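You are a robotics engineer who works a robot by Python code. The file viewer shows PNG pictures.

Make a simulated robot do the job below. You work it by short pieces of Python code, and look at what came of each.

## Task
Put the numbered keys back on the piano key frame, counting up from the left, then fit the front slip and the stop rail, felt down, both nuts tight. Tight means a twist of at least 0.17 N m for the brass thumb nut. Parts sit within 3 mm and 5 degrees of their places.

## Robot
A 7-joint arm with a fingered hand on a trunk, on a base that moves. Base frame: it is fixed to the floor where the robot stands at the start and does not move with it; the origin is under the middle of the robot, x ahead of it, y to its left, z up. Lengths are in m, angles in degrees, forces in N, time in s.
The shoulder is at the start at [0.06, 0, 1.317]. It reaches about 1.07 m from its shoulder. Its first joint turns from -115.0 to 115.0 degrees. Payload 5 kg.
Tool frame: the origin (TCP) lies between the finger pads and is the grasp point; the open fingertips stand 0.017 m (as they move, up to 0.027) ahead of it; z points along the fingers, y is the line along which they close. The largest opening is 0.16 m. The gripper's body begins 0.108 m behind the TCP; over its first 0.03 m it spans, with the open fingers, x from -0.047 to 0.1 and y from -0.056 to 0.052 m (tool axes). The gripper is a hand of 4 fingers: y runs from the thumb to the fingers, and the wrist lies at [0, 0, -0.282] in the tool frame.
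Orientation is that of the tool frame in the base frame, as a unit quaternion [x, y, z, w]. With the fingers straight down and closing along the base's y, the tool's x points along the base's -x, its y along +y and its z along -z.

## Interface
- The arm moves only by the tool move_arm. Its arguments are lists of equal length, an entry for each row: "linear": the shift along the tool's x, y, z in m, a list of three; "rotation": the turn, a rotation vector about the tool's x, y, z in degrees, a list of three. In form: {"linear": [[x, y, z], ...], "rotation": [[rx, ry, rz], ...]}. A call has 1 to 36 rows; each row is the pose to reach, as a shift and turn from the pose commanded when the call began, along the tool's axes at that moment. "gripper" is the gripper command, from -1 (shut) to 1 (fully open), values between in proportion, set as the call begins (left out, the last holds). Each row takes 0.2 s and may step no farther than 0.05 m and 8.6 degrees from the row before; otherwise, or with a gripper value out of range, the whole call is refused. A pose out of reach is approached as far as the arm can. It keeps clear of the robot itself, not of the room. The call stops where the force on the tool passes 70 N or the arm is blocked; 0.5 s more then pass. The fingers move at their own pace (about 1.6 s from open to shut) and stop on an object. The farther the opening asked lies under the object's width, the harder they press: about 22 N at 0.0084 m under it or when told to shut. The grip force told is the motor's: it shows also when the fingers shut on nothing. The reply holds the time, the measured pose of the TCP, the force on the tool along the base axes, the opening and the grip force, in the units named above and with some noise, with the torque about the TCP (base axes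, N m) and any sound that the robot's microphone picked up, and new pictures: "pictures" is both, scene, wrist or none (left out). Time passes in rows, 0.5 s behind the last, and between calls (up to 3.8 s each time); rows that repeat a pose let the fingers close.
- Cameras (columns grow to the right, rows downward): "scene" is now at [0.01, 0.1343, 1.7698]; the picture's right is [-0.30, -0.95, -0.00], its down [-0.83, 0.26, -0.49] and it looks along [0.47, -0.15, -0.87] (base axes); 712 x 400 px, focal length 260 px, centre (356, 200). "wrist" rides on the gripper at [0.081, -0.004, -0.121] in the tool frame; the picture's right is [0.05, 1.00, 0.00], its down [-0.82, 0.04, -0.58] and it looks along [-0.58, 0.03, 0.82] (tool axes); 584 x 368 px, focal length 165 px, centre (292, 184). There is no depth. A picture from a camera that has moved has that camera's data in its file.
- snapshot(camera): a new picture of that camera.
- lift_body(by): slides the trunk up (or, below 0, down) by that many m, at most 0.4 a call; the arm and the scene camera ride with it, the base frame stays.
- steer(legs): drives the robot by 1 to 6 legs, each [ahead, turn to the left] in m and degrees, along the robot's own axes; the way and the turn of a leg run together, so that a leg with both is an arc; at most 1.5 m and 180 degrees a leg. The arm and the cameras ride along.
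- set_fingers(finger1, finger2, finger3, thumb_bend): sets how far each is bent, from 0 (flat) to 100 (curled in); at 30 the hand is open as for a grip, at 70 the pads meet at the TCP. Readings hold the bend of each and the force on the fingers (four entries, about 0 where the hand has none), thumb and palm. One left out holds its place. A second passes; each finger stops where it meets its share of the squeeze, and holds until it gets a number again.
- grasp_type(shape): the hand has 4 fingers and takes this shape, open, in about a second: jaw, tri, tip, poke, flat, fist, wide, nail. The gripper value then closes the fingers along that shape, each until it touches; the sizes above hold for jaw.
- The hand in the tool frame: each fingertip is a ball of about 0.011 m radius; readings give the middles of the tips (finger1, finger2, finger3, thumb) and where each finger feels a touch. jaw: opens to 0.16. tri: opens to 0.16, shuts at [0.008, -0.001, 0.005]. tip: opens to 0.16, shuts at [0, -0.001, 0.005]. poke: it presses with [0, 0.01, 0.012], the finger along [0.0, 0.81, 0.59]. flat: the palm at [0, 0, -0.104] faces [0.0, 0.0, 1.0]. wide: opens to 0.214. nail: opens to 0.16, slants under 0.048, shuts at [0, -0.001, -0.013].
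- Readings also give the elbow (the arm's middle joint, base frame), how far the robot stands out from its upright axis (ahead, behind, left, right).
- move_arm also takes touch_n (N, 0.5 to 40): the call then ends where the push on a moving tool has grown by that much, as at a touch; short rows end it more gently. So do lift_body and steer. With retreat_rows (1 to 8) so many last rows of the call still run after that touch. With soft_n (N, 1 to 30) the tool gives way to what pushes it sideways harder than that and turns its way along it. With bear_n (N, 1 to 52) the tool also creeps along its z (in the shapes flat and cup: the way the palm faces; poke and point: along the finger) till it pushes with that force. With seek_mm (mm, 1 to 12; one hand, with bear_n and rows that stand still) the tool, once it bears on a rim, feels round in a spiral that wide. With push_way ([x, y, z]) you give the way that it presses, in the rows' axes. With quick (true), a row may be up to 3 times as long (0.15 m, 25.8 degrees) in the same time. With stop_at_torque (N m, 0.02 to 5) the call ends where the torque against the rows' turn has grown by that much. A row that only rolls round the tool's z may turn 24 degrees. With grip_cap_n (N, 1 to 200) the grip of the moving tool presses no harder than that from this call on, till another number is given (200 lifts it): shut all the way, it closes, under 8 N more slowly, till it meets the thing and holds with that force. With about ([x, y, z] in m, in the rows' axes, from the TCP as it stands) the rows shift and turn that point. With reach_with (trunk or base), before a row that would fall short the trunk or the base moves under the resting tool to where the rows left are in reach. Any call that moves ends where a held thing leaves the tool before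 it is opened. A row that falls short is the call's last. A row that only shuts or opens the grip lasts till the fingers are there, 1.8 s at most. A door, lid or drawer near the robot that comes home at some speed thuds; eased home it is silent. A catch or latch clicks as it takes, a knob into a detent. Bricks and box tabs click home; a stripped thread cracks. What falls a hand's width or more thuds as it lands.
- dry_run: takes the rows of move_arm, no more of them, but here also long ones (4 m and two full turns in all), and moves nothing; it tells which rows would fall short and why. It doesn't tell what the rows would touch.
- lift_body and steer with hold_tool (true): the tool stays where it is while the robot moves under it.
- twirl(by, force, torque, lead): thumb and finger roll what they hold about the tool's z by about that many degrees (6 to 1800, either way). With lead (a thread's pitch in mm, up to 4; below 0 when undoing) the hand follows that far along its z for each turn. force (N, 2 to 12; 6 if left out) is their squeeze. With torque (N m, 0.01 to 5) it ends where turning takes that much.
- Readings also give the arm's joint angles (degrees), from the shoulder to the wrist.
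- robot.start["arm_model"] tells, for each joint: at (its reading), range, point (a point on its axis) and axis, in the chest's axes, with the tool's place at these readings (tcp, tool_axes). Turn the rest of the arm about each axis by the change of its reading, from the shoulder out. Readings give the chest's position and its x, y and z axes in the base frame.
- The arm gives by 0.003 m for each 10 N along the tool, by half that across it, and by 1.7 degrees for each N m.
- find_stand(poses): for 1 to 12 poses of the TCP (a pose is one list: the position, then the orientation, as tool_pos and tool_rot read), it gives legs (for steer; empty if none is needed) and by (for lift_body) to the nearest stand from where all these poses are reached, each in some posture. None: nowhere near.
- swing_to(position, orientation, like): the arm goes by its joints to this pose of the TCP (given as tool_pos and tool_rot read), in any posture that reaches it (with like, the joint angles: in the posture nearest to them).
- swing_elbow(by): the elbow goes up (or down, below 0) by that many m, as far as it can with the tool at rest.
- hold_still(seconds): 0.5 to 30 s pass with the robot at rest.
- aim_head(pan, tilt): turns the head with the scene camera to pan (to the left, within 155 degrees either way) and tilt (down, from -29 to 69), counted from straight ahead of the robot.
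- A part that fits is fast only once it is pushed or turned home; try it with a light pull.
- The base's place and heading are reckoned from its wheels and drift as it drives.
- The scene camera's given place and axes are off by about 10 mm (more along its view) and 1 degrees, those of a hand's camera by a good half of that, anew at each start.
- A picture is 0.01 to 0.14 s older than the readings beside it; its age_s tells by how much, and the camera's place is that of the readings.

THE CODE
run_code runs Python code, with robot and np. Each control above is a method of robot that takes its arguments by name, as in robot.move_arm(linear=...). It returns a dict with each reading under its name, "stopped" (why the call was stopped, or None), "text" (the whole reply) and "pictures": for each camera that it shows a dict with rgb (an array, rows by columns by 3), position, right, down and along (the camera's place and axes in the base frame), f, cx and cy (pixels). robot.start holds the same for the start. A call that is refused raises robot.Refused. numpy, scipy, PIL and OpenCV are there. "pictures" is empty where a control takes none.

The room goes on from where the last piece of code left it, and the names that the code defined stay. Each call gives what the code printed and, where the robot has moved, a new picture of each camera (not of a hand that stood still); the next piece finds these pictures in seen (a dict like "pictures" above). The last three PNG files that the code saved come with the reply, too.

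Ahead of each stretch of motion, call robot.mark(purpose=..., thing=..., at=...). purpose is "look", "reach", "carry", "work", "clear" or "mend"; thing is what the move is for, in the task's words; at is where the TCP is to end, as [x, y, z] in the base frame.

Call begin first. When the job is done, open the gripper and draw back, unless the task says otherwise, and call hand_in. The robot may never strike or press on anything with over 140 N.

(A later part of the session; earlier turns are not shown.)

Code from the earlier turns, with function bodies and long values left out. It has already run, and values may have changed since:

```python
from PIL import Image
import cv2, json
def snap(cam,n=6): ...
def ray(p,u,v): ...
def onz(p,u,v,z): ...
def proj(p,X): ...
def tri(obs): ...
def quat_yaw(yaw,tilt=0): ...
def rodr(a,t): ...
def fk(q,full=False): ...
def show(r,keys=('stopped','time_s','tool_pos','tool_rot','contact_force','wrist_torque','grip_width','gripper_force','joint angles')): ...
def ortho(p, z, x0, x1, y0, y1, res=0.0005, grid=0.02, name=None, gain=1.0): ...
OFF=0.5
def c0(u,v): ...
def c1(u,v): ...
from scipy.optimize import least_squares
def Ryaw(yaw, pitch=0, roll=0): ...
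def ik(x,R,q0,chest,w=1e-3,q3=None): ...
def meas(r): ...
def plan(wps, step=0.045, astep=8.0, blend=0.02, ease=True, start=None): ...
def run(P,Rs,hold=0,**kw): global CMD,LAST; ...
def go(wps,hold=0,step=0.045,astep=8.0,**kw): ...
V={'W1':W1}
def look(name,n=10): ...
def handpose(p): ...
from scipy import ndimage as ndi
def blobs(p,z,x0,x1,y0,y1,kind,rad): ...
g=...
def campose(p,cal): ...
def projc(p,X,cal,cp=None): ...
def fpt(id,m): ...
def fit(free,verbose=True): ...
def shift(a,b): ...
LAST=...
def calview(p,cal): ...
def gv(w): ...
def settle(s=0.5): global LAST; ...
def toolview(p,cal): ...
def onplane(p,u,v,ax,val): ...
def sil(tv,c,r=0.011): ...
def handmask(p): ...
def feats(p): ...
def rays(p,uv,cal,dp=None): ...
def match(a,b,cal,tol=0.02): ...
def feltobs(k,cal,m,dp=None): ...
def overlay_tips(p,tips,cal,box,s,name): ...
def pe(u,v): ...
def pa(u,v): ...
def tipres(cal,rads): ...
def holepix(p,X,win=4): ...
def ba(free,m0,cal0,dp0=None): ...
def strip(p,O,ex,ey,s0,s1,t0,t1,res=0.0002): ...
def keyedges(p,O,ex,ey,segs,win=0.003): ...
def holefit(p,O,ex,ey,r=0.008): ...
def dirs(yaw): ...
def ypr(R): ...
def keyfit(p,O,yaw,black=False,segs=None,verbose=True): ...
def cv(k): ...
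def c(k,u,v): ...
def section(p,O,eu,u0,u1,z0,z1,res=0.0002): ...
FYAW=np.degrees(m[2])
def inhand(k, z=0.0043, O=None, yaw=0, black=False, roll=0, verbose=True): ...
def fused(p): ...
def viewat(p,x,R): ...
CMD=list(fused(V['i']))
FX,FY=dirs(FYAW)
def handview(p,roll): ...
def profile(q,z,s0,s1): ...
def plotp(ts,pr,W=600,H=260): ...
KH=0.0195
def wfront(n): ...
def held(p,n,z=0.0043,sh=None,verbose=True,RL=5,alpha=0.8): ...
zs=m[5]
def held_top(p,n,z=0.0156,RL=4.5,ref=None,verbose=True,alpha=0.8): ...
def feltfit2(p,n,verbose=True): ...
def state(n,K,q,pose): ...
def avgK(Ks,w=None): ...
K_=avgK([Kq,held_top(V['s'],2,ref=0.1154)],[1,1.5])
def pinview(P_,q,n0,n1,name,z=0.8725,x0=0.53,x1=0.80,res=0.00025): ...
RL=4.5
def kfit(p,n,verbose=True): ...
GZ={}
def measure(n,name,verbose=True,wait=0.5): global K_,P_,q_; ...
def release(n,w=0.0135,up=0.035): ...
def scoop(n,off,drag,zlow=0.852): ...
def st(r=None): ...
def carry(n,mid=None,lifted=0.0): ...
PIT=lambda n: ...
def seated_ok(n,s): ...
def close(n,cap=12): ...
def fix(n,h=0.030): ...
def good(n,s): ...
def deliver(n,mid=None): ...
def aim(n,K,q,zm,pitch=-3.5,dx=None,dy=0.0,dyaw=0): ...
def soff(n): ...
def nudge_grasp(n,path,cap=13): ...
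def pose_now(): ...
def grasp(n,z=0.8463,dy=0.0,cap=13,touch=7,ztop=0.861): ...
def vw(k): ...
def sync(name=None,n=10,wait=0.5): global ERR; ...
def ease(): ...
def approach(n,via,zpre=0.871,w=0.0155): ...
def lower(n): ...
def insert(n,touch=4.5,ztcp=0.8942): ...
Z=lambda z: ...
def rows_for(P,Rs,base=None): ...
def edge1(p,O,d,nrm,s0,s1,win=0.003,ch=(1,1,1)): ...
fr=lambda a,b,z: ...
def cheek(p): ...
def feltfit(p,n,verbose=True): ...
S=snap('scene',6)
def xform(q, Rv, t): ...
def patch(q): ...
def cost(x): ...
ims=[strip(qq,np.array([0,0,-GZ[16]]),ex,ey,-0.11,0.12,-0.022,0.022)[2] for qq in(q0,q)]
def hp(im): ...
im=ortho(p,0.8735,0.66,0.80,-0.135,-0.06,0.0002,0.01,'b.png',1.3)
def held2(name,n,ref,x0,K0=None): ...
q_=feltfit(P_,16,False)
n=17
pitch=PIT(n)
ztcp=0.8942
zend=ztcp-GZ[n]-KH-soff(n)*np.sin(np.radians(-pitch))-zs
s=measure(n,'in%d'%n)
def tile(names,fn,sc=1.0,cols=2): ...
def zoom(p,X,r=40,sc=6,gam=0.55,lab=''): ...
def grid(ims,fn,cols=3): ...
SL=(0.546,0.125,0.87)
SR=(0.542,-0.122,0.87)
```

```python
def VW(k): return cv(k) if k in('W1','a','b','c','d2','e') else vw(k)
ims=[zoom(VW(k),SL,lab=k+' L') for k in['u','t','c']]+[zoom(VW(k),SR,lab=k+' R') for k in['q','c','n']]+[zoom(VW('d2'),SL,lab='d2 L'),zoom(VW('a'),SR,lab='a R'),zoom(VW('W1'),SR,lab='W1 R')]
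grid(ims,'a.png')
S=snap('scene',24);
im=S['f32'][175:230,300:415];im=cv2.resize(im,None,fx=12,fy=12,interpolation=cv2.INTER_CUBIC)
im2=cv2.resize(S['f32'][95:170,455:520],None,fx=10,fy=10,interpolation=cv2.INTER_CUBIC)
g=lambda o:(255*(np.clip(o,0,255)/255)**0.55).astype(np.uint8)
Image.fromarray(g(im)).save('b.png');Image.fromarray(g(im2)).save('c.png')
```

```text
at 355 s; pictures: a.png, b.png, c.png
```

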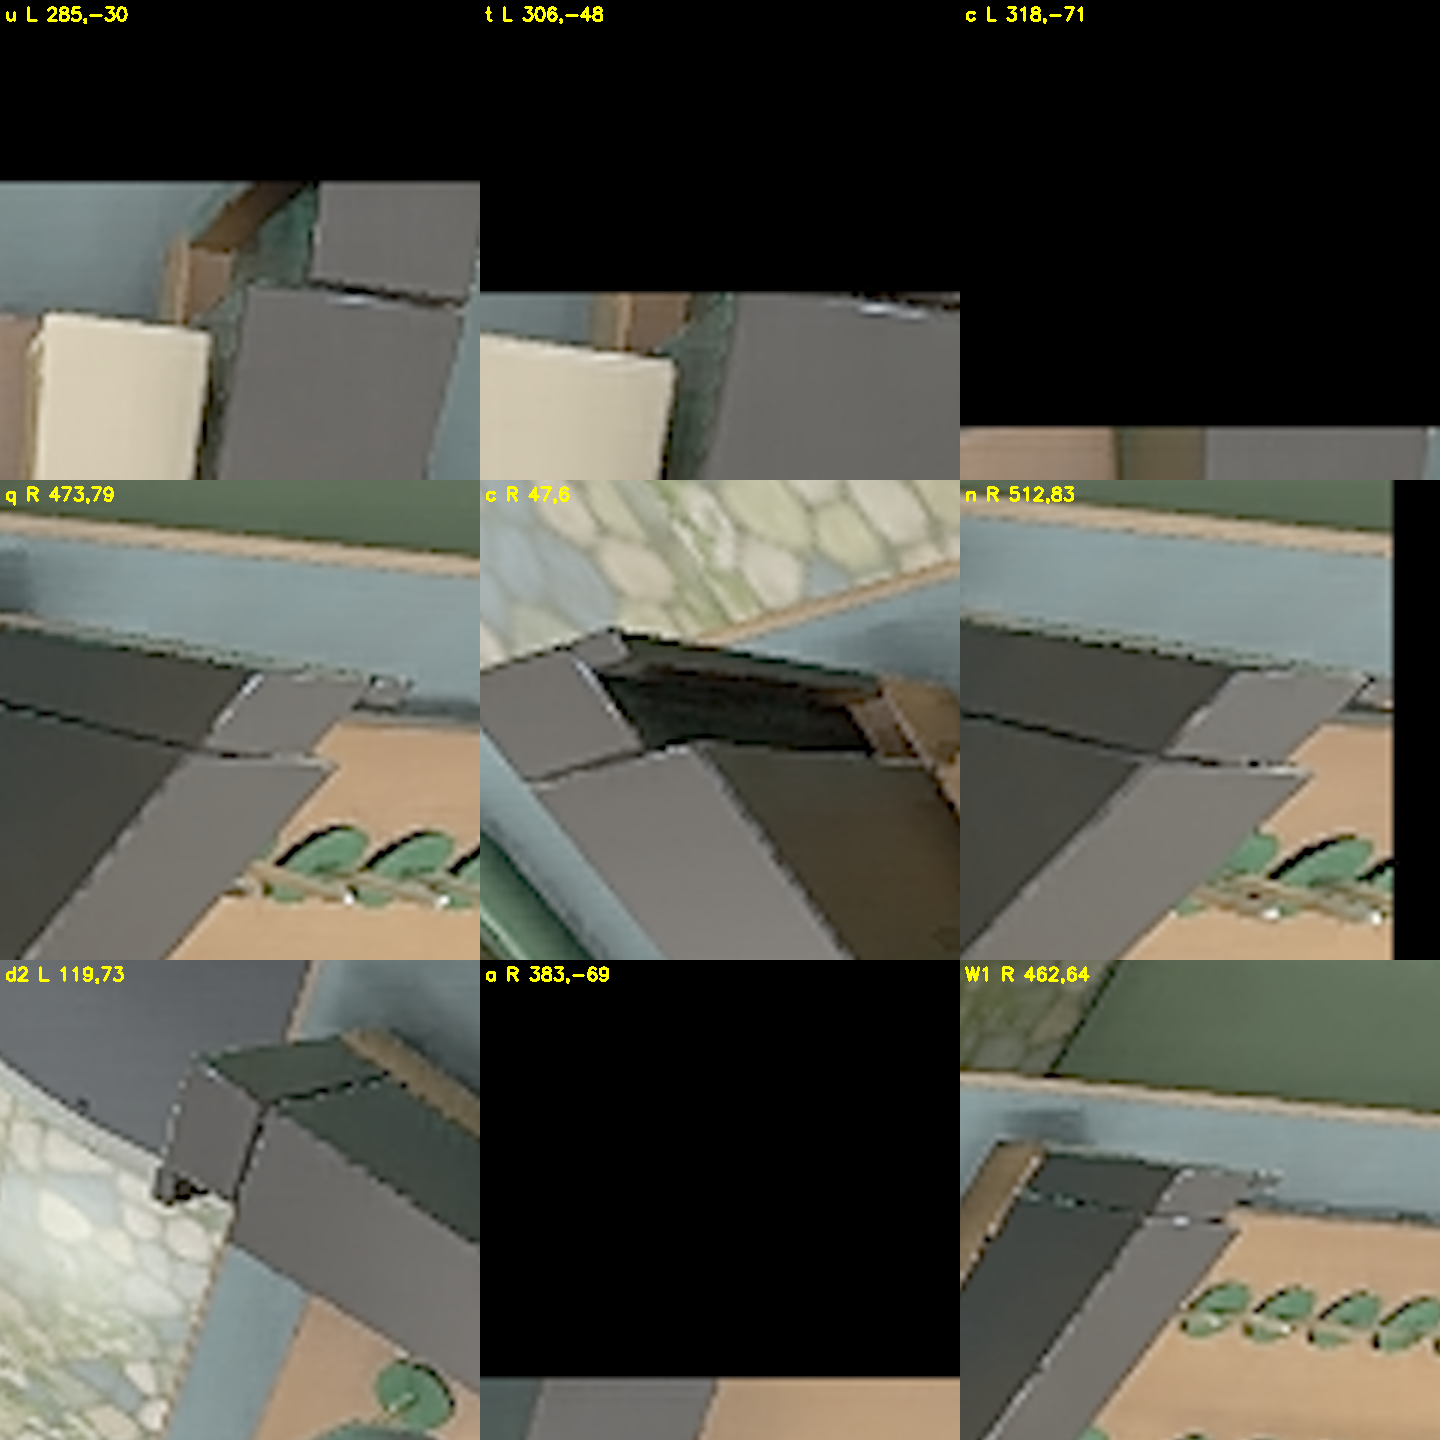

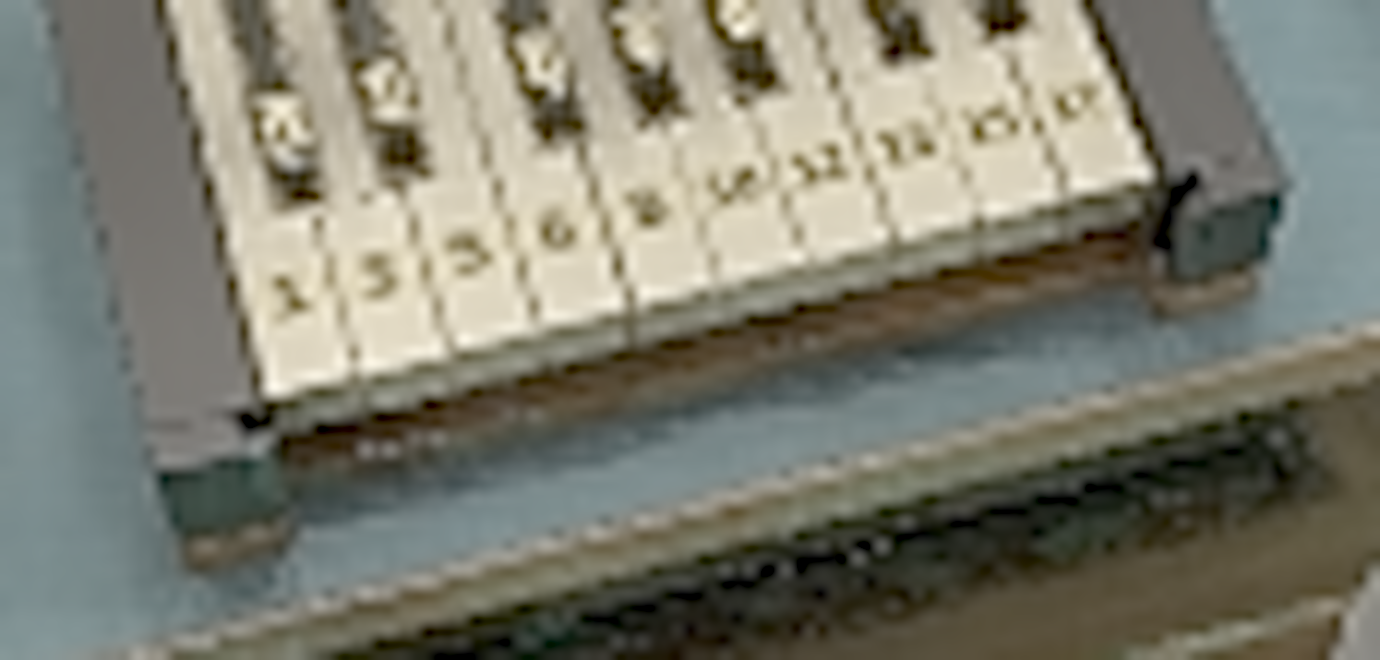

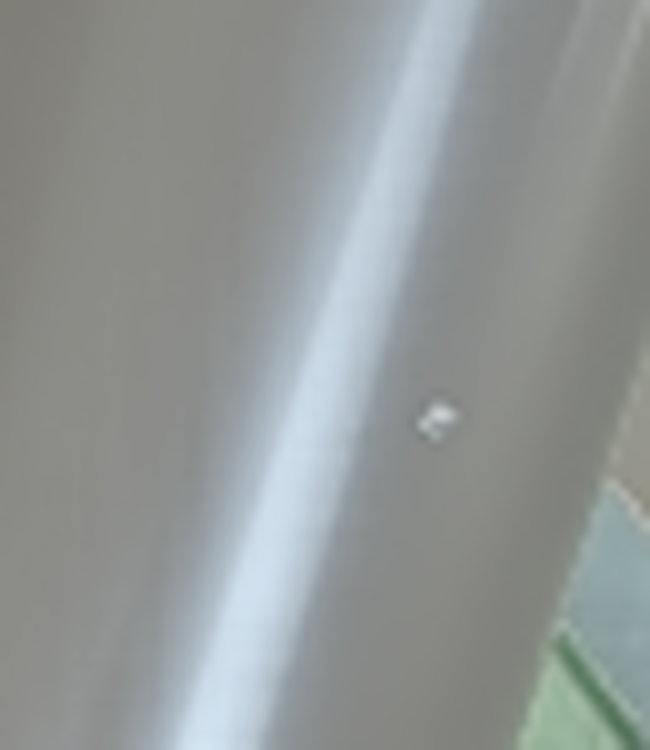

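```python
def orthoF(p,z,a0,a1,b0,b1,res=0.0001,gs=0.005,lab='',gam=0.6):
    # frame coords: up=+a, left=+b
    A=np.arange(a1,a0,-res);B=np.arange(b1,b0,-res)
    X=fr(0,0,z)+A[:,None,None]*FX+B[None,:,None]*FY
    uv=proj(p,X).astype(np.float32)
    im=cv2.remap(p['f32'],uv[...,0]-OFF,uv[...,1]-OFF,cv2.INTER_CUBIC,borderValue=(0,0,0))
    im=(255*(np.clip(im,0,255)/255)**gam).astype(np.uint8).copy()
    for a in np.arange(np.ceil(a0/gs)*gs,a1,gs):
        i=int(round((a1-a)/res));cv2.putText(im,'%d'%round(a*1000),(0,i+4),cv2.FONT_HERSHEY_SIMPLEX,0.4,(255,255,0),1)
        for b in np.arange(np.ceil(b0/gs)*gs,b1,gs):
            j=int(round((b1-b)/res));cv2.circle(im,(j,i),1,(255,0,255),-1)
    for b in np.arange(np.ceil(b0/gs)*gs,b1,gs):
        j=int(round((b1-b)/res));cv2.putText(im,'%d'%round(b*1000),(j-14,12),cv2.FONT_HERSHEY_SIMPLEX,0.4,(255,255,0),1)
    cv2.putText(im,lab,(50,im.shape[0]-8),cv2.FONT_HERSHEY_SIMPLEX,0.6,(0,255,255),2)
    return im
ims=[orthoF(VW(k),0.882,-0.205,-0.16,0.11,0.158,lab=k) for k in['u','d2','r']]+[orthoF(VW(k),0.882,-0.205,-0.16,-0.158,-0.11,lab=k) for k in['c','q','W1']]
grid(ims,'a.png')
```

```text
at 355 s; pictures: a.png
```

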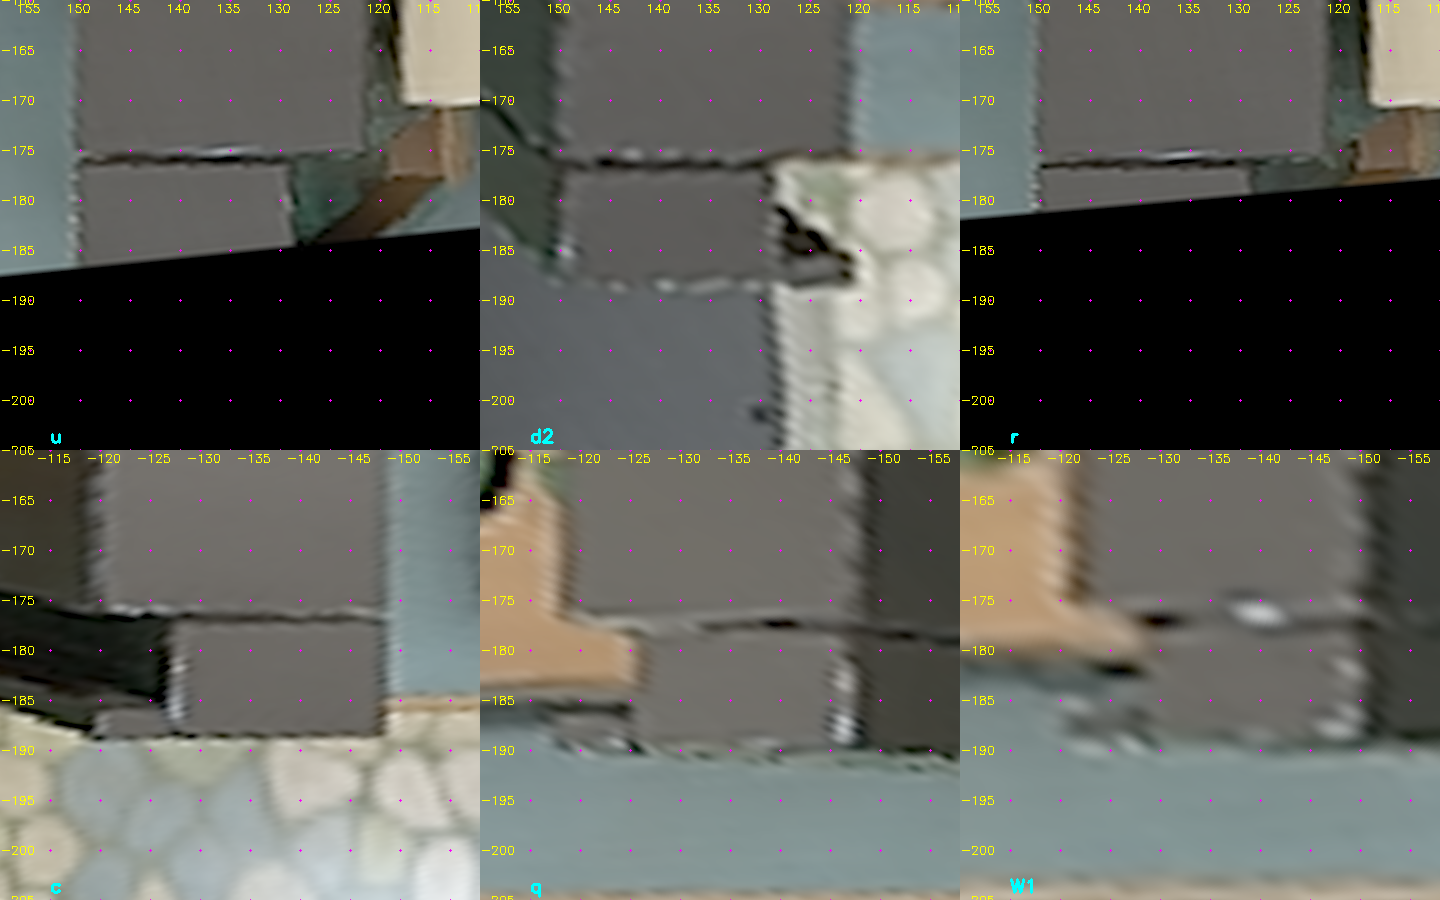

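```python
def sect(p,O,eu,u0,u1,z0,z1,res=0.00015,lab='',gam=0.55,gs=0.005):
    us=np.arange(u0,u1,res);zz=np.arange(z1,z0,-res)
    X=np.array([O[0],O[1],0])+us[None,:,None]*eu+zz[:,None,None]*np.array([0,0,1.])
    uv=proj(p,X).astype(np.float32);im=cv2.remap(p['f32'],uv[...,0]-OFF,uv[...,1]-OFF,cv2.INTER_CUBIC)
    im=(255*(np.clip(im,0,255)/255)**gam).astype(np.uint8).copy()
    for z in np.arange(np.ceil(z0/gs)*gs,z1,gs):
        i=int(round((z1-z)/res));cv2.putText(im,'%d'%round(z*1000),(0,i+4),0,0.4,(255,255,0),1)
        for u in np.arange(np.ceil(u0/gs)*gs,u1,gs): cv2.circle(im,(int(round((u-u0)/res)),i),1,(255,0,255),-1)
    for k,u in enumerate(np.arange(np.ceil(u0/gs)*gs,u1,gs)):
        cv2.putText(im,'%d'%round(u*1000),(int(round((u-u0)/res))-14,12+12*(k%2)),0,0.4,(255,255,0),1)
    cv2.putText(im,lab,(50,im.shape[0]-8),0,0.6,(0,255,255),2);return im
ims=[sect(VW('c'),fr(0,-0.1205,0),FX,-0.205,-0.135,0.805,0.89,lab='c inner'),sect(VW('c'),fr(0,-0.1275,0),FX,-0.205,-0.135,0.805,0.89,lab='c slot back'),sect(VW('q'),fr(0,-0.147,0),FX,-0.205,-0.135,0.805,0.89,lab='q outer'),
sect(VW('d2'),fr(0,0.150,0),FX,-0.205,-0.135,0.805,0.89,lab='d2 outer'),sect(VW('u'),fr(0,0.121,0),FX,-0.205,-0.135,0.805,0.89,lab='u inner'),sect(VW('W1'),fr(0,0.121,0),FX,-0.205,-0.135,0.805,0.89,lab='W1 L inner')]
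grid(ims,'a.png')
ims=[sect(VW(k),(0,-0.549),np.array([1,-0.022,0]),0.57,0.87,0.81,0.875,res=0.00022,lab=k,gs=0.01) for k in['q','n','W1','slip5']]
grid(ims,'b.png',1)
```

```text
at 355 s; pictures: a.png, b.png
```

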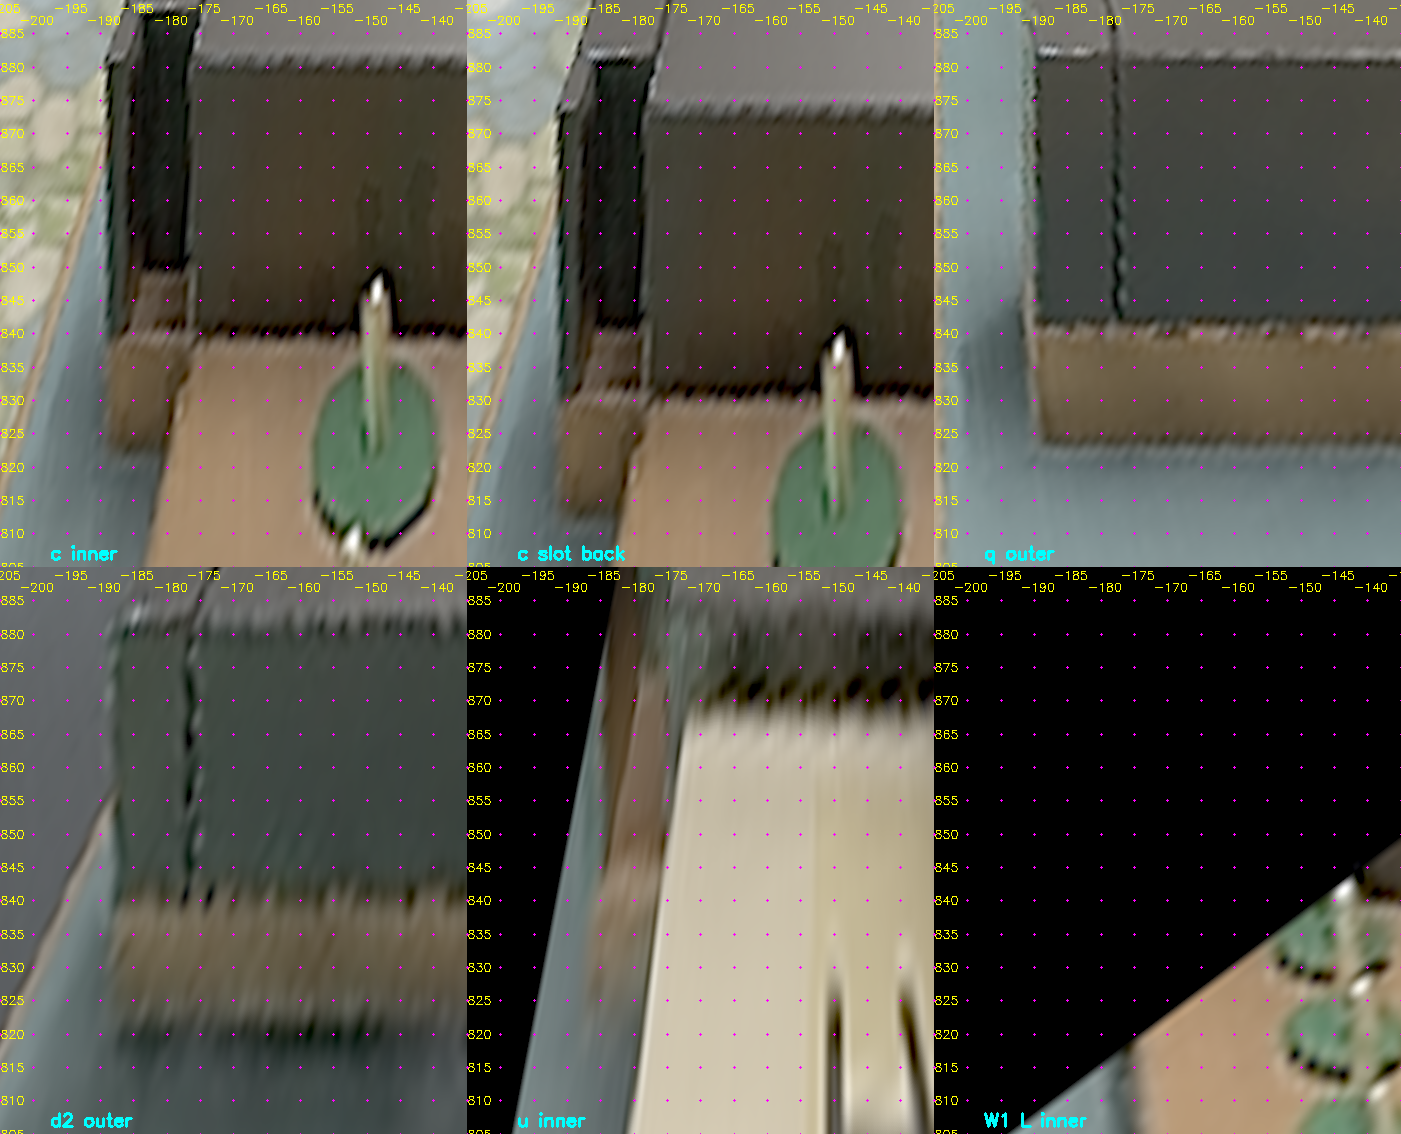

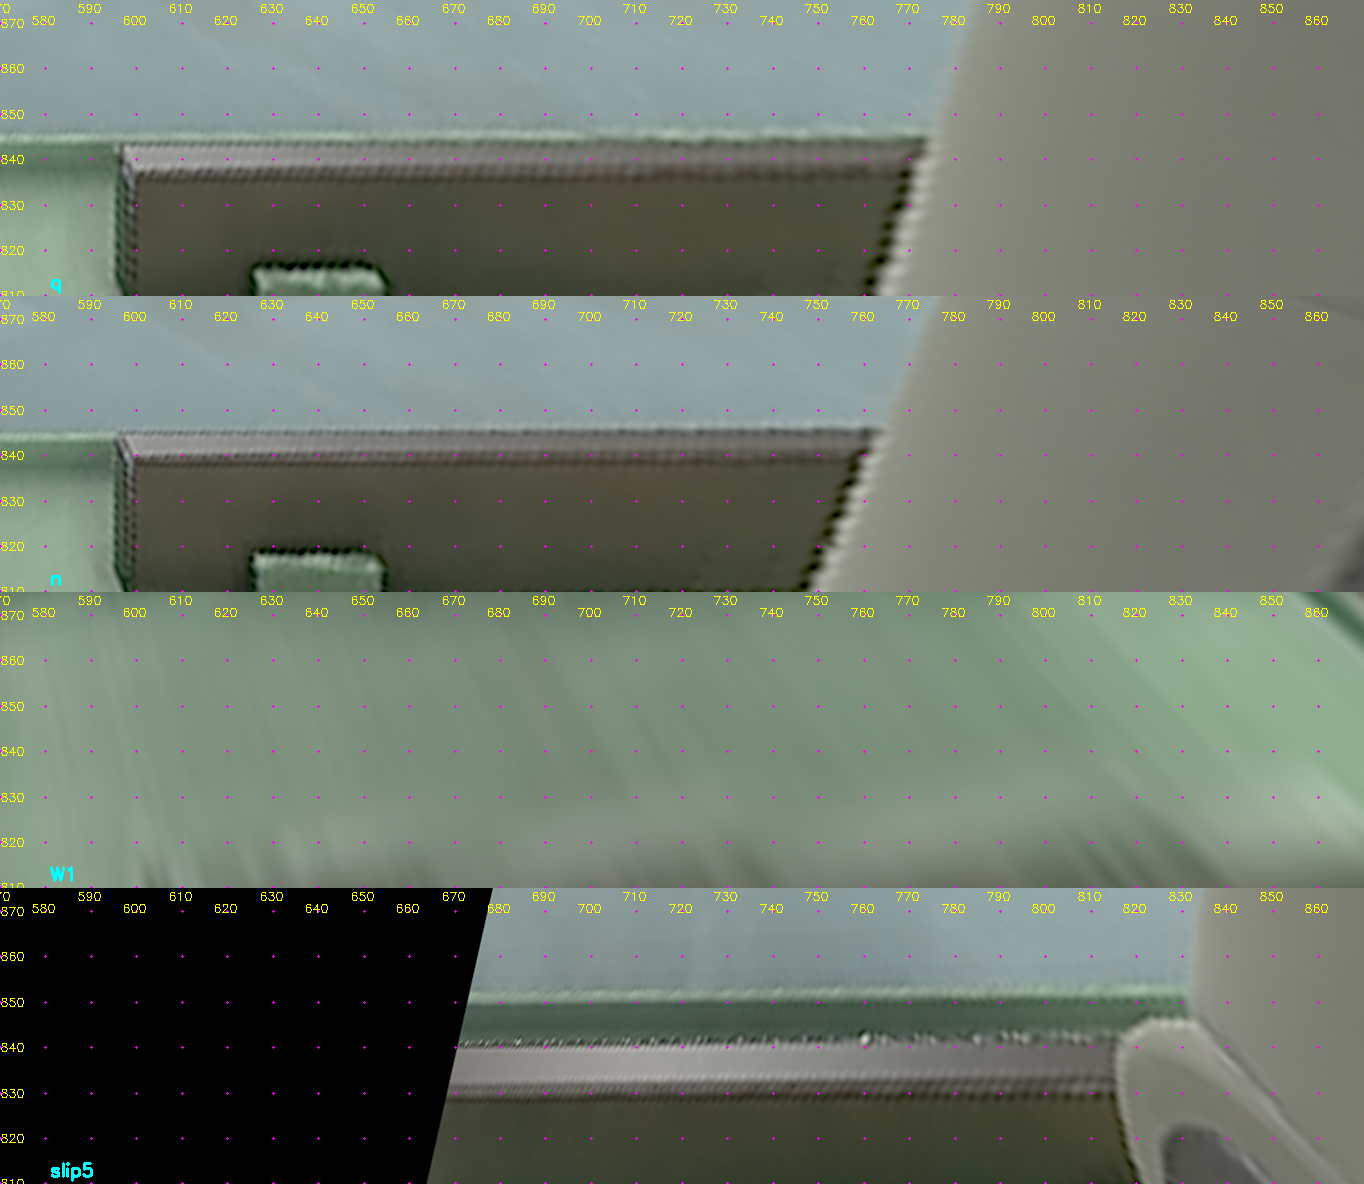

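```python
ims=[sect(VW(k),(0,-0.5335),np.array([1,-0.022,0]),0.57,0.87,0.81,0.875,res=0.00022,lab=k,gs=0.01) for k in['q','n','slip5','pre6','sc14']]
grid(ims,'b.png',1)
ims=[np.rot90(ortho(VW(k),0.852,0.57,0.87,-0.575,-0.53,0.00022,0.01,None,2.0),-1) for k in['q','n','W1','slip5','pre6','sc6']]
grid(ims,'a.png',1)
```

```text
at 355 s; pictures: b.png, a.png
```

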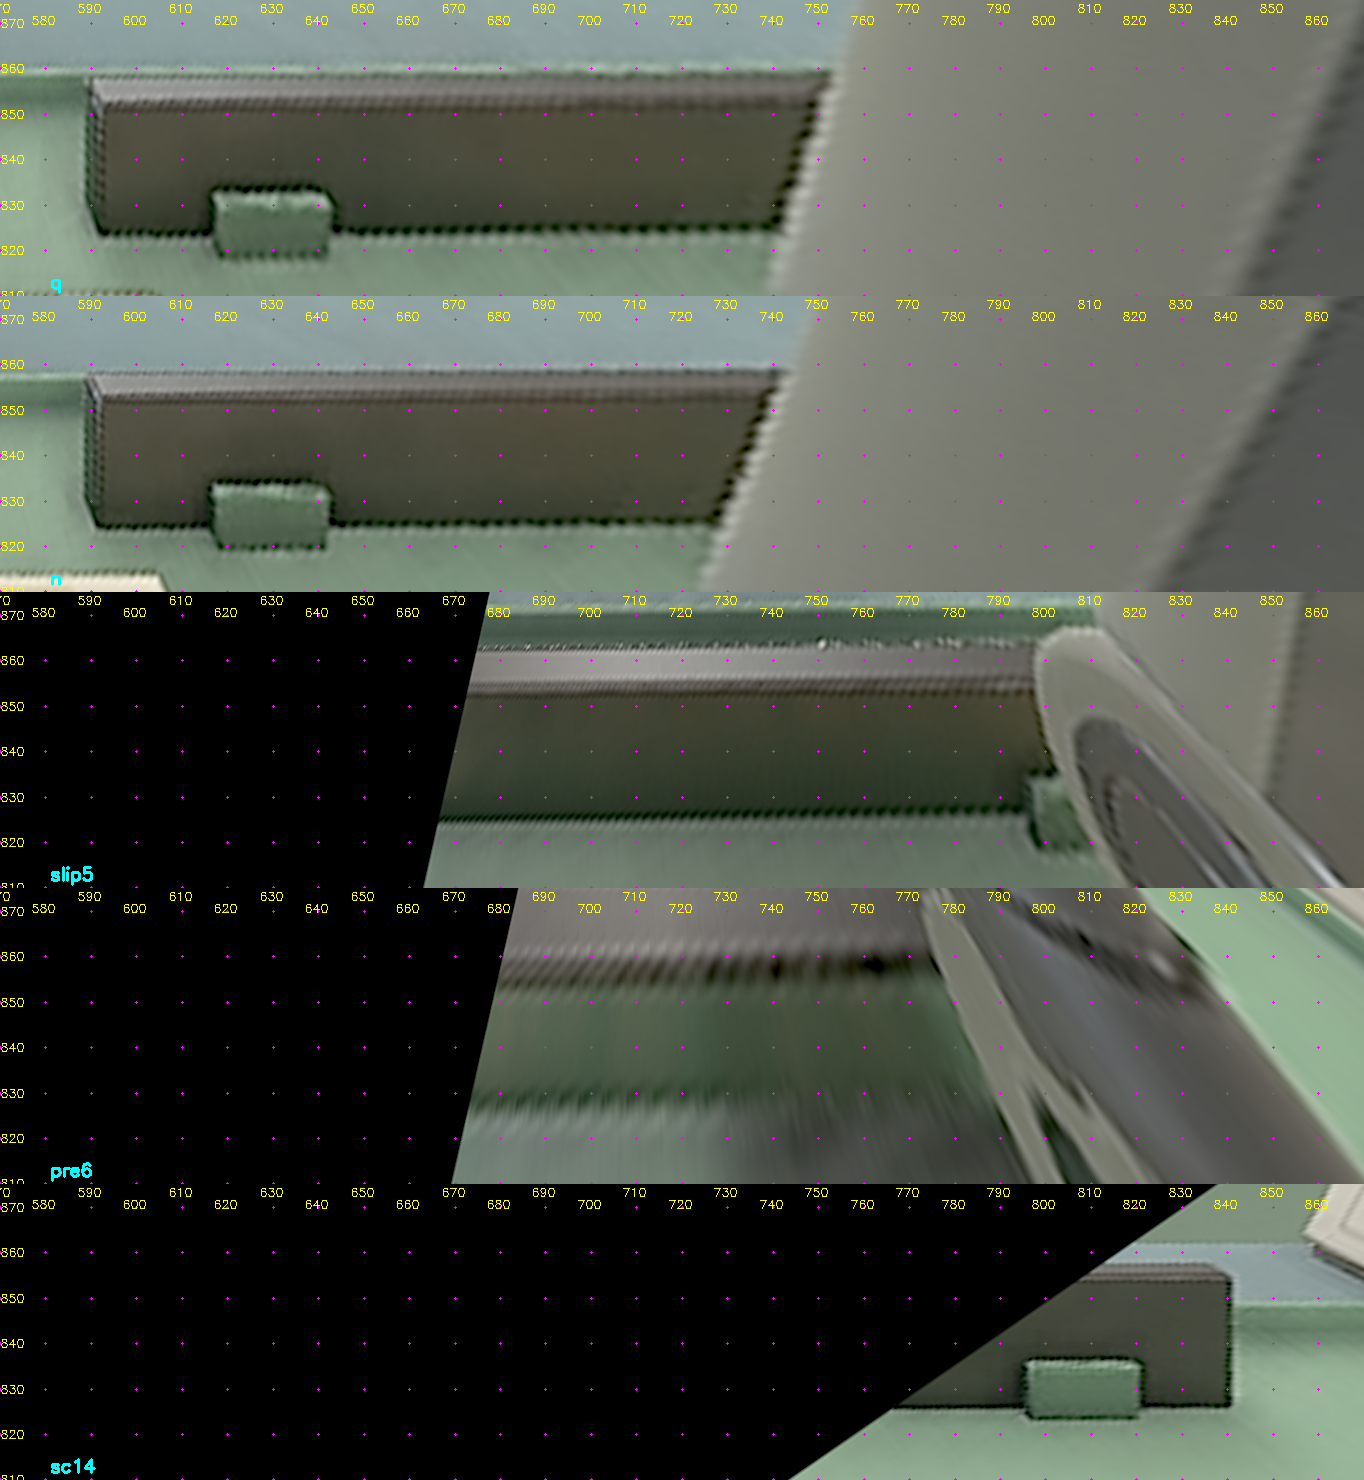

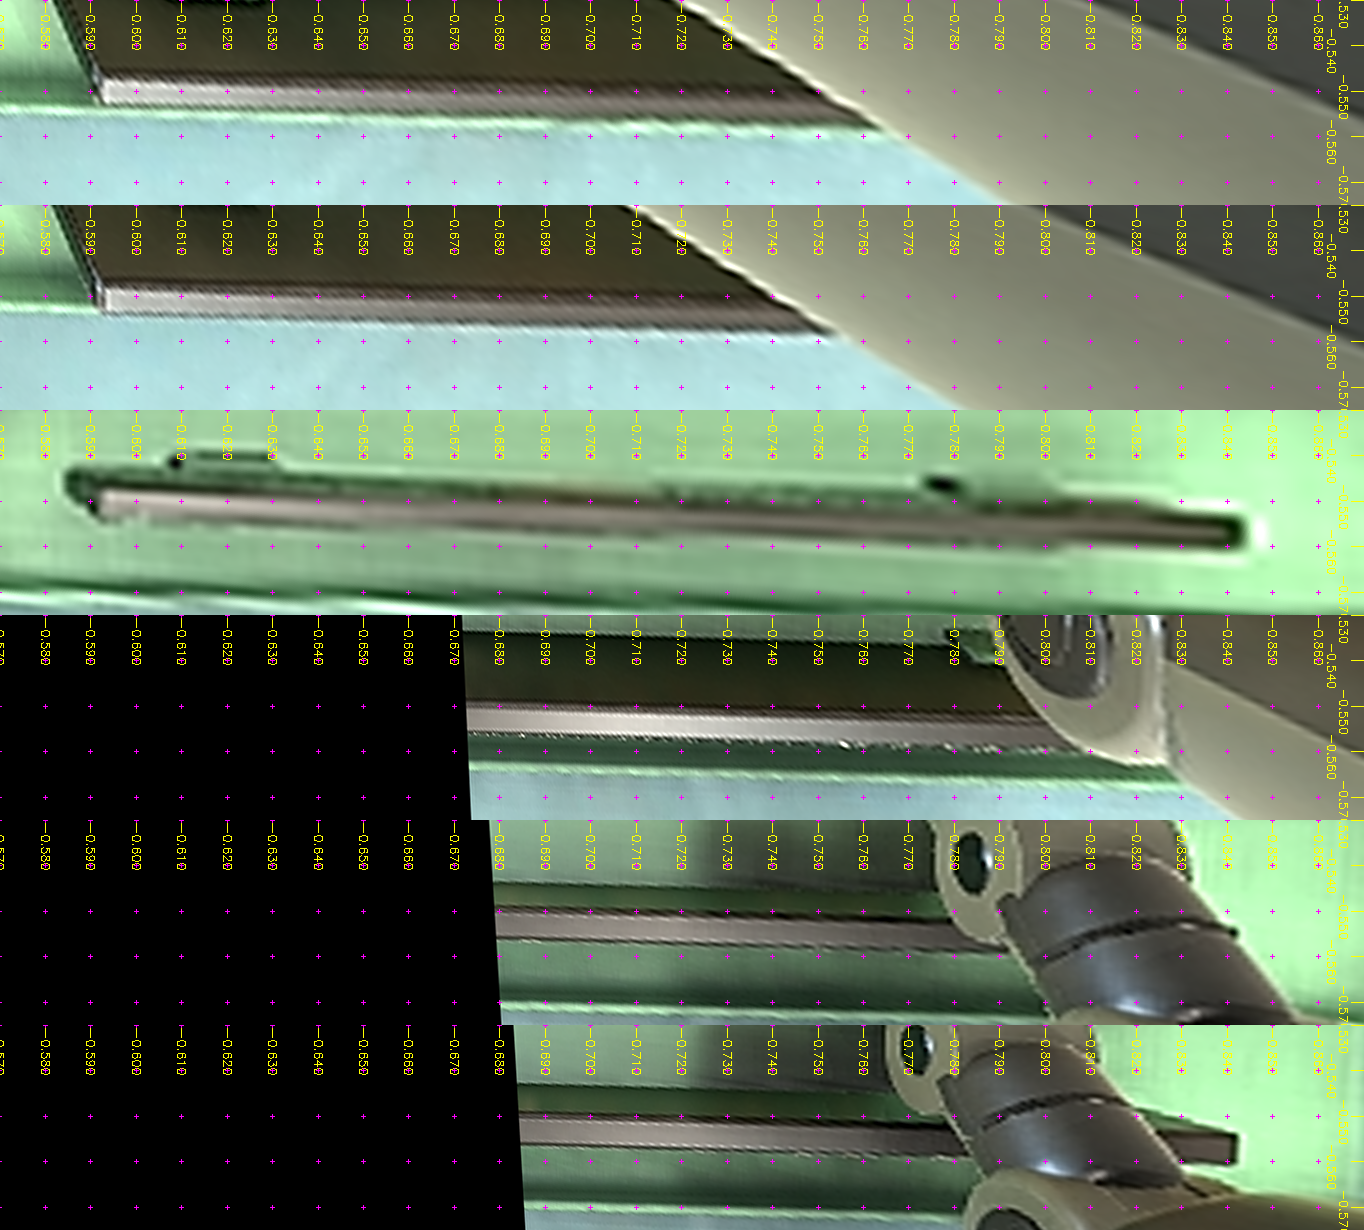

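```python
ys=-1.5;ex,ey=dirs(ys);SC=np.array([0.7165,-0.5532,0.8525]);G=SC-ex*0.030;R=Ryaw(ys,0,RL)
wp=[((0.775,-0.17,0.945),Ryaw(-1,0,RL)),((0.70,-0.50,0.925),R),((G[0],G[1],0.897),R,0.03),((G[0],G[1],0.880),R,0.015)]
P,Rs=plan(wp+[((G[0],G[1],0.855),R)],0.045,8.0);L,Rr=rows_for(P,Rs);t=robot.dry_run(linear=L,rotation=Rr)['text'];print(t)
if t.startswith('every'):
    robot.mark(purpose='reach',thing='front slip',at=[float(G[0]),float(G[1]),0.856])
    go(wp);st();P_=sync('preS',12)
    ims=[np.rot90(ortho(P_,0.8525,0.57,0.87,-0.595,-0.52,0.00022,0.01,None,2.0),-1)];grid(ims,'a.png',1)
```

```text
every row is in reach
fingertips at the last pose, as now bent (base frame): [[0.657, -0.534, 0.85], [0.687, -0.535, 0.85], [0.717, -0.535, 0.85], [0.686, -0.572, 0.849]]
t 358.2 [ 0.687  -0.5527  0.879 ] [-1.4  0.1  4.4] F [0.7, -0.1, 0.5] w 0.0119 ff [0.1, 0.0, 0.0, 0.0, 0.0, 0.0]  
hand [ 0.6879 -0.5523  0.88  ] [-1.4   0.06  4.29] vs cmd [1.4 0.1 0. ] [ 0.1   0.06 -0.21]
at 359 s; pictures: scene, wrist, a.png
```

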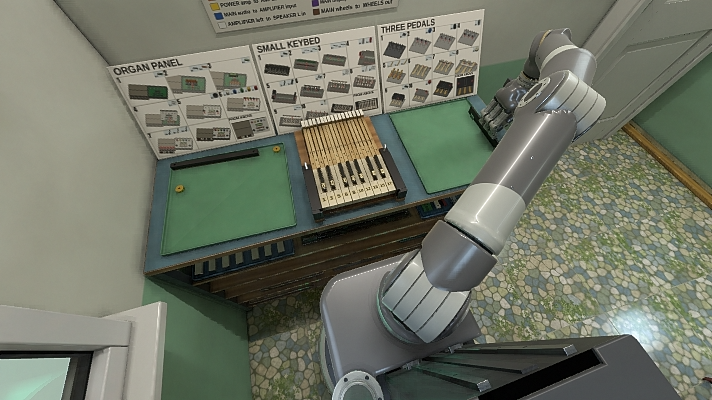

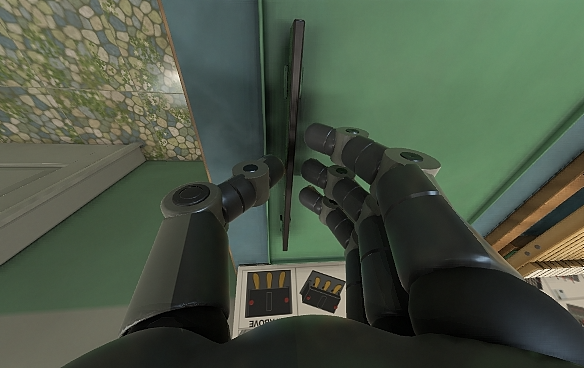

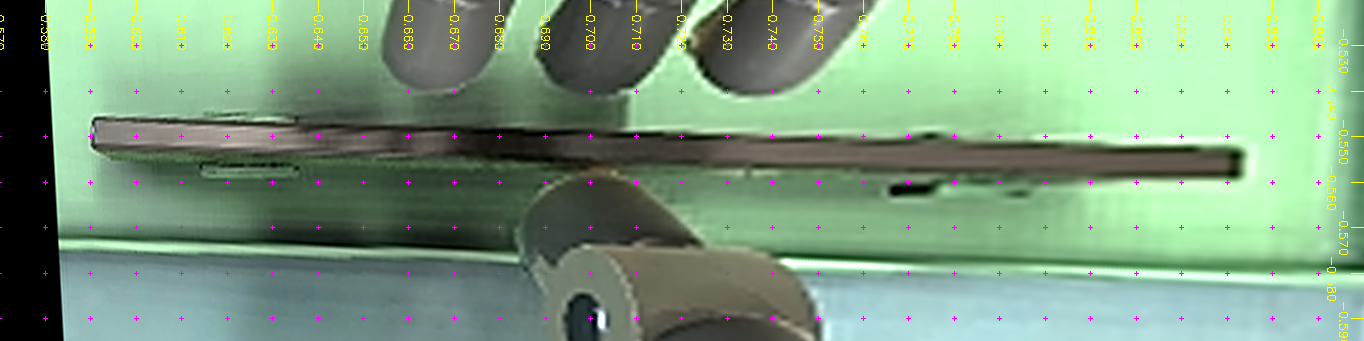

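```python
ease()
G=np.array([0.6862,-0.5516,0.8555]);R=Ryaw(-1.5,0,RL)
go([((G[0],G[1],0.868),R,0.005),(G,R)],step=0.005,touch_n=6);st()
sync('lowS',2,wait=0)
d=G-CMD[0];print(d)
if abs(d[1])<0.0025 and d[2]>-0.0018:
    go([tuple(CMD)],hold=1,gripper=-1,grip_cap_n=13)
    if LAST['finger forces'][4]<8: settle()
    st();P_=sync('gripS',10,wait=0);print(LAST['fingertips'])
    ims=[np.rot90(ortho(P_,0.8525,0.57,0.87,-0.595,-0.52,0.00022,0.01,None,2.0),-1)];grid(ims,'a.png',1)
```

```text
t 360.0 [ 0.685  -0.5518  0.8557] [-1.5  0.1  4.8] F [0.5, -0.2, 0.1] w 0.0119 ff [0.0, 0.1, 0.0, 0.0, 0.1, 0.1]  
hand [ 0.6857 -0.5515  0.8557] [-1.47  0.01  4.91] vs cmd [-0.5  0.1  0.2] [0.03 0.01 0.41]
[ 0.0005 -0.0001 -0.0002]
t 361.0 [ 0.6848 -0.5518  0.8558] [-1.4 -0.1  4.8] F [0.1, -0.2, 0.4] w 0.0019 ff [3.9, 4.1, 3.5, 0.0, 11.5, 0.0]  mean force: [0.01, 0.04, 0.05] touch: [[0.0306, 0.0031, 0.0059], [0.0003, 0.0029, 0.0066], [-0.0306, 0.0025, 0.0047], [-0.0002, -0.0054, 0.0053]]
hand [ 0.6855 -0.5517  0.8557] [-1.41 -0.03  4.85] vs cmd [-0.2 -0.2  0.1] [ 0.06 -0.03 -0.06]
[[0.0301, 0.011, 0.0055], [0.0001, 0.0114, 0.006], [-0.03, 0.0124, 0.0056], [-0.0002, -0.0139, 0.0045]]
at 361 s; pictures: scene, wrist, a.png
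```

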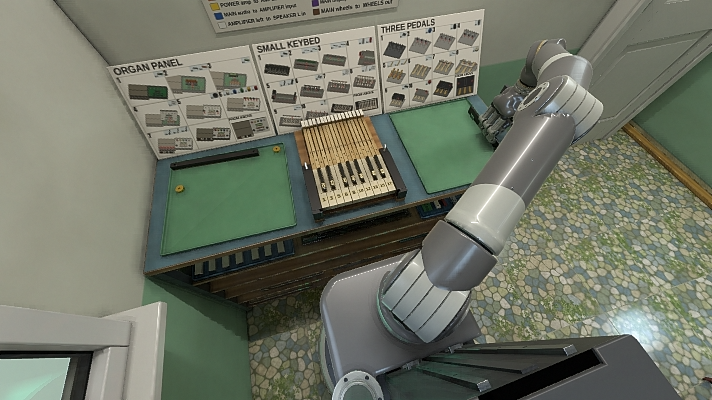

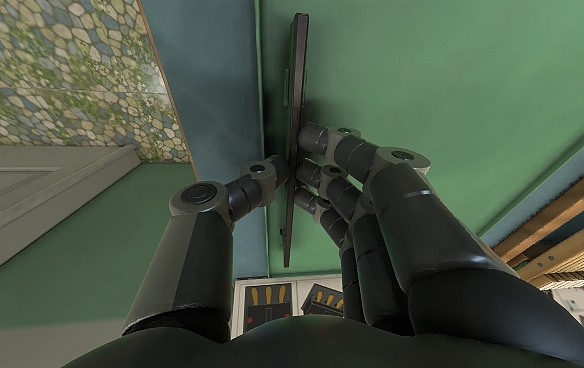

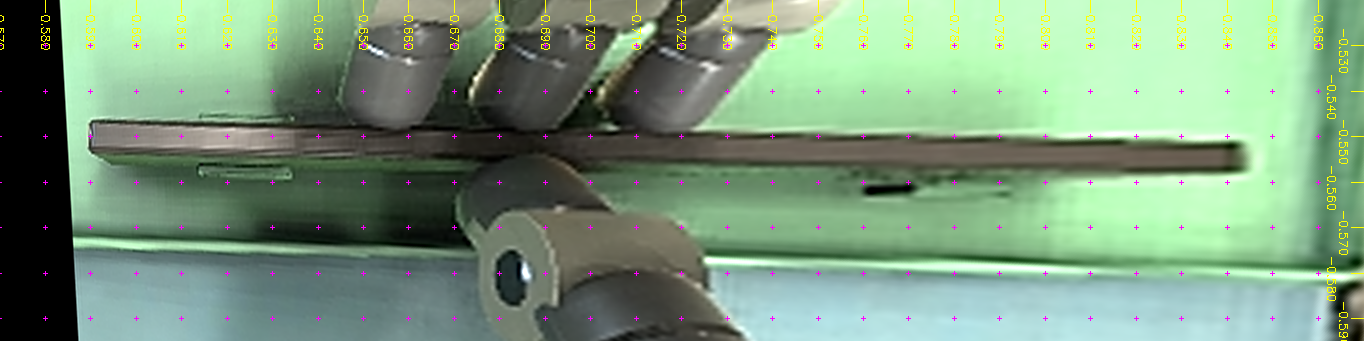

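```python
ZS_=0.0032;SH=0.0285;SLEN=0.2525;STH=0.007
def slipheld(name,show=None,z=ZS_):
    q=handview(V[name],RL);ex,ey=dirs(0)
    ss,ts,im,ok=strip(q,np.array([0,0,-z]),ex,ey,-0.10,0.17,-0.016,0.016)
    L=np.log(np.clip(im,0,None)+12)
    rows=[]
    for s0 in list(np.arange(-0.092,-0.046,0.006))+list(np.arange(0.07,0.15,0.01)):
        sel=(ss>=s0)&(ss<s0+0.006);pr=L[sel].mean(0)
        g=np.linalg.norm(ndi.gaussian_filter1d(pr,2,axis=0,order=1),axis=1)
        i=np.argmax(np.where((ts>-0.001)&(ts<0.008),g,0));w=np.clip(g-0.4*g[i],0,None)*(abs(ts-ts[i])<0.001)
        rows.append((s0+0.003,(w@ts)/w.sum(),g[i]))
    rows=np.array(rows)
    f=least_squares(lambda x:(x[0]+x[1]*rows[:,0]-rows[:,1])/0.0002,[0.003,0],loss='soft_l1',x_scale=[0.001,0.01]).x
    res=(f[0]+f[1]*rows[:,0]-rows[:,1])*1000
    c=f[0]-STH/2
    en=edge1(q,[-0.0955,c-0.0955*f[1],-z],ey,ex,-0.002,0.002,win=0.004)-0.0955
    ef=edge1(q,[0.157,c+0.157*f[1],-z],ey,ex,-0.002,0.002,win=0.012)+0.157
    print('slip in hand: centre line %.2f yaw %.2f near %.1f far %.1f'%(c*1000,np.degrees(f[1]),en*1000,ef*1000),'res',np.round(res,1))
    if show:
        o=(255*(np.clip(im,0,255)/255)**0.6).astype(np.uint8).copy()
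        for s,t,_ in rows: cv2.circle(o,(int((t-ts[0])/0.0002),int((s-ss[0])/0.0002)),2,(255,0,255),-1)
        Image.fromarray(np.rot90(o)).save(show)
    return c,np.degrees(f[1]),en,ef
SK=slipheld('gripS','a.png')
AS=-0.1807
def aimslip(SK,zb,q=np.zeros(3),da=0,db=0,dyaw=0):
    c,yw,en,ef=SK;sc=en+SLEN/2
    R=Ryaw(FYAW-90-yw+dyaw,0,0);T=fr(AS+da,db,zb+SH+ZS_)+q-R.apply(Ryaw(0,0,0).inv().apply([sc,c+sc*np.radians(yw),0]))
    return T,Ryaw(FYAW-90-yw+dyaw,0,RL)
T,RT=aimslip(SK,0.894);print(T,ypr(RT))
x,R=CMD
wpS=[(x+[0,0,0.016],R,0.008),(x+[0,0,0.05],R,0.025),((0.675,-0.50,0.945),Ryaw(-10,0,RL),0.035),((0.62,-0.30,0.965),Ryaw(-50,0,RL)),((0.555,-0.03,0.96),RT),(T+[0,0,0.012],RT,0.02),(T,RT,0.012)]
P,Rs=plan(wpS+[aimslip(SK,0.862)],0.045,7.5);L,Rr=rows_for(P,Rs);print(len(P),robot.dry_run(linear=L,rotation=Rr)['text'])
```

```text
slip in hand: centre line -0.35 yaw 0.49 near -96.0 far 158.4 res [-0.6 -0.5 -0.4  0.1  0.2  0.2  0.4  0.4 -0.1 -0.5  0.  -0.3  0.   0.1 -0.1  0.4]
[0.5451 0.0326 0.9257] [-91.4727  -0.       4.5   ]
22 every row is in reach
fingertips at the last pose, as now bent (base frame): [[0.558, 0.063, 0.887], [0.558, 0.033, 0.888], [0.557, 0.003, 0.888], [0.532, 0.033, 0.888]]
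at 361 s; pictures: scene, wrist, a.png
```

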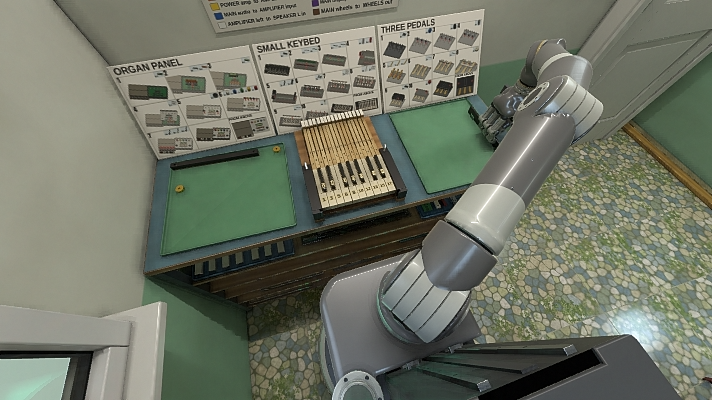

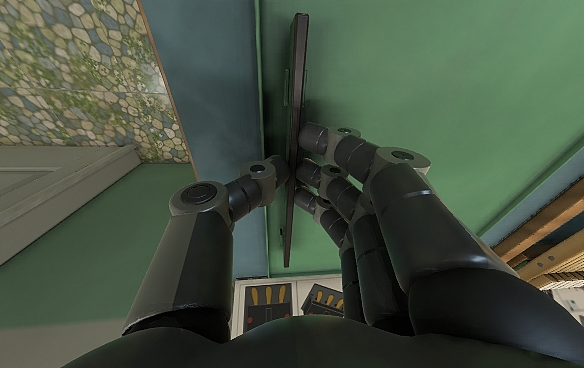

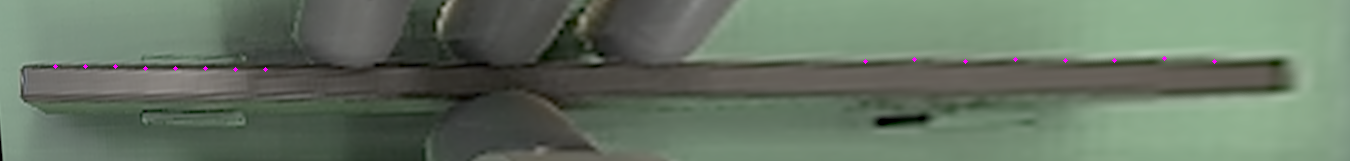

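```python
robot.mark(purpose='carry',thing='front slip',at=[float(T[0]),float(T[1]),0.895])
go(wpS,step=0.045,astep=7.5);st()
P_=sync('overS',12);SK=slipheld('overS','a.png')
ims=[orthoF(P_,0.882,-0.205,-0.15,0.095,0.158,lab='L'),orthoF(P_,0.882,-0.205,-0.15,-0.158,-0.095,lab='R')];grid(ims,'b.png',2)
S=snap('scene',12);Image.fromarray(g(cv2.resize(S['f32'][150:235,300:420],None,fx=10,fy=10,interpolation=cv2.INTER_CUBIC))).save('c.png')
```

```text
t 365.9 [0.5475 0.0328 0.9243] [-91.5  -0.1   4.2] F [0.6, 0.3, -0.3] w 0.002 ff [4.0, 4.2, 4.1, 0.0, 12.1, 0.0]  touch: [[0.0305, 0.0032, 0.0062], [0.0008, 0.0031, 0.0062], [-0.0303, 0.0033, 0.0068], [0.0002, -0.0044, 0.0048]]
hand [0.5479 0.0329 0.9243] [-91.45  -0.     4.39] vs cmd [ 2.9  0.3 -1.4] [ 0.02 -0.   -0.11]
slip in hand: centre line 0.17 yaw 0.29 near -94.9 far 159.3 res [ 0.2  0.4 -0.1 -0.1 -0.  -0.1 -0.  -0.   0.2 -0.1 -0.7  0.9  5.6  1.4 -0.3 -0.8]
at 366 s; pictures: scene, wrist, a.png, b.png, c.png
```

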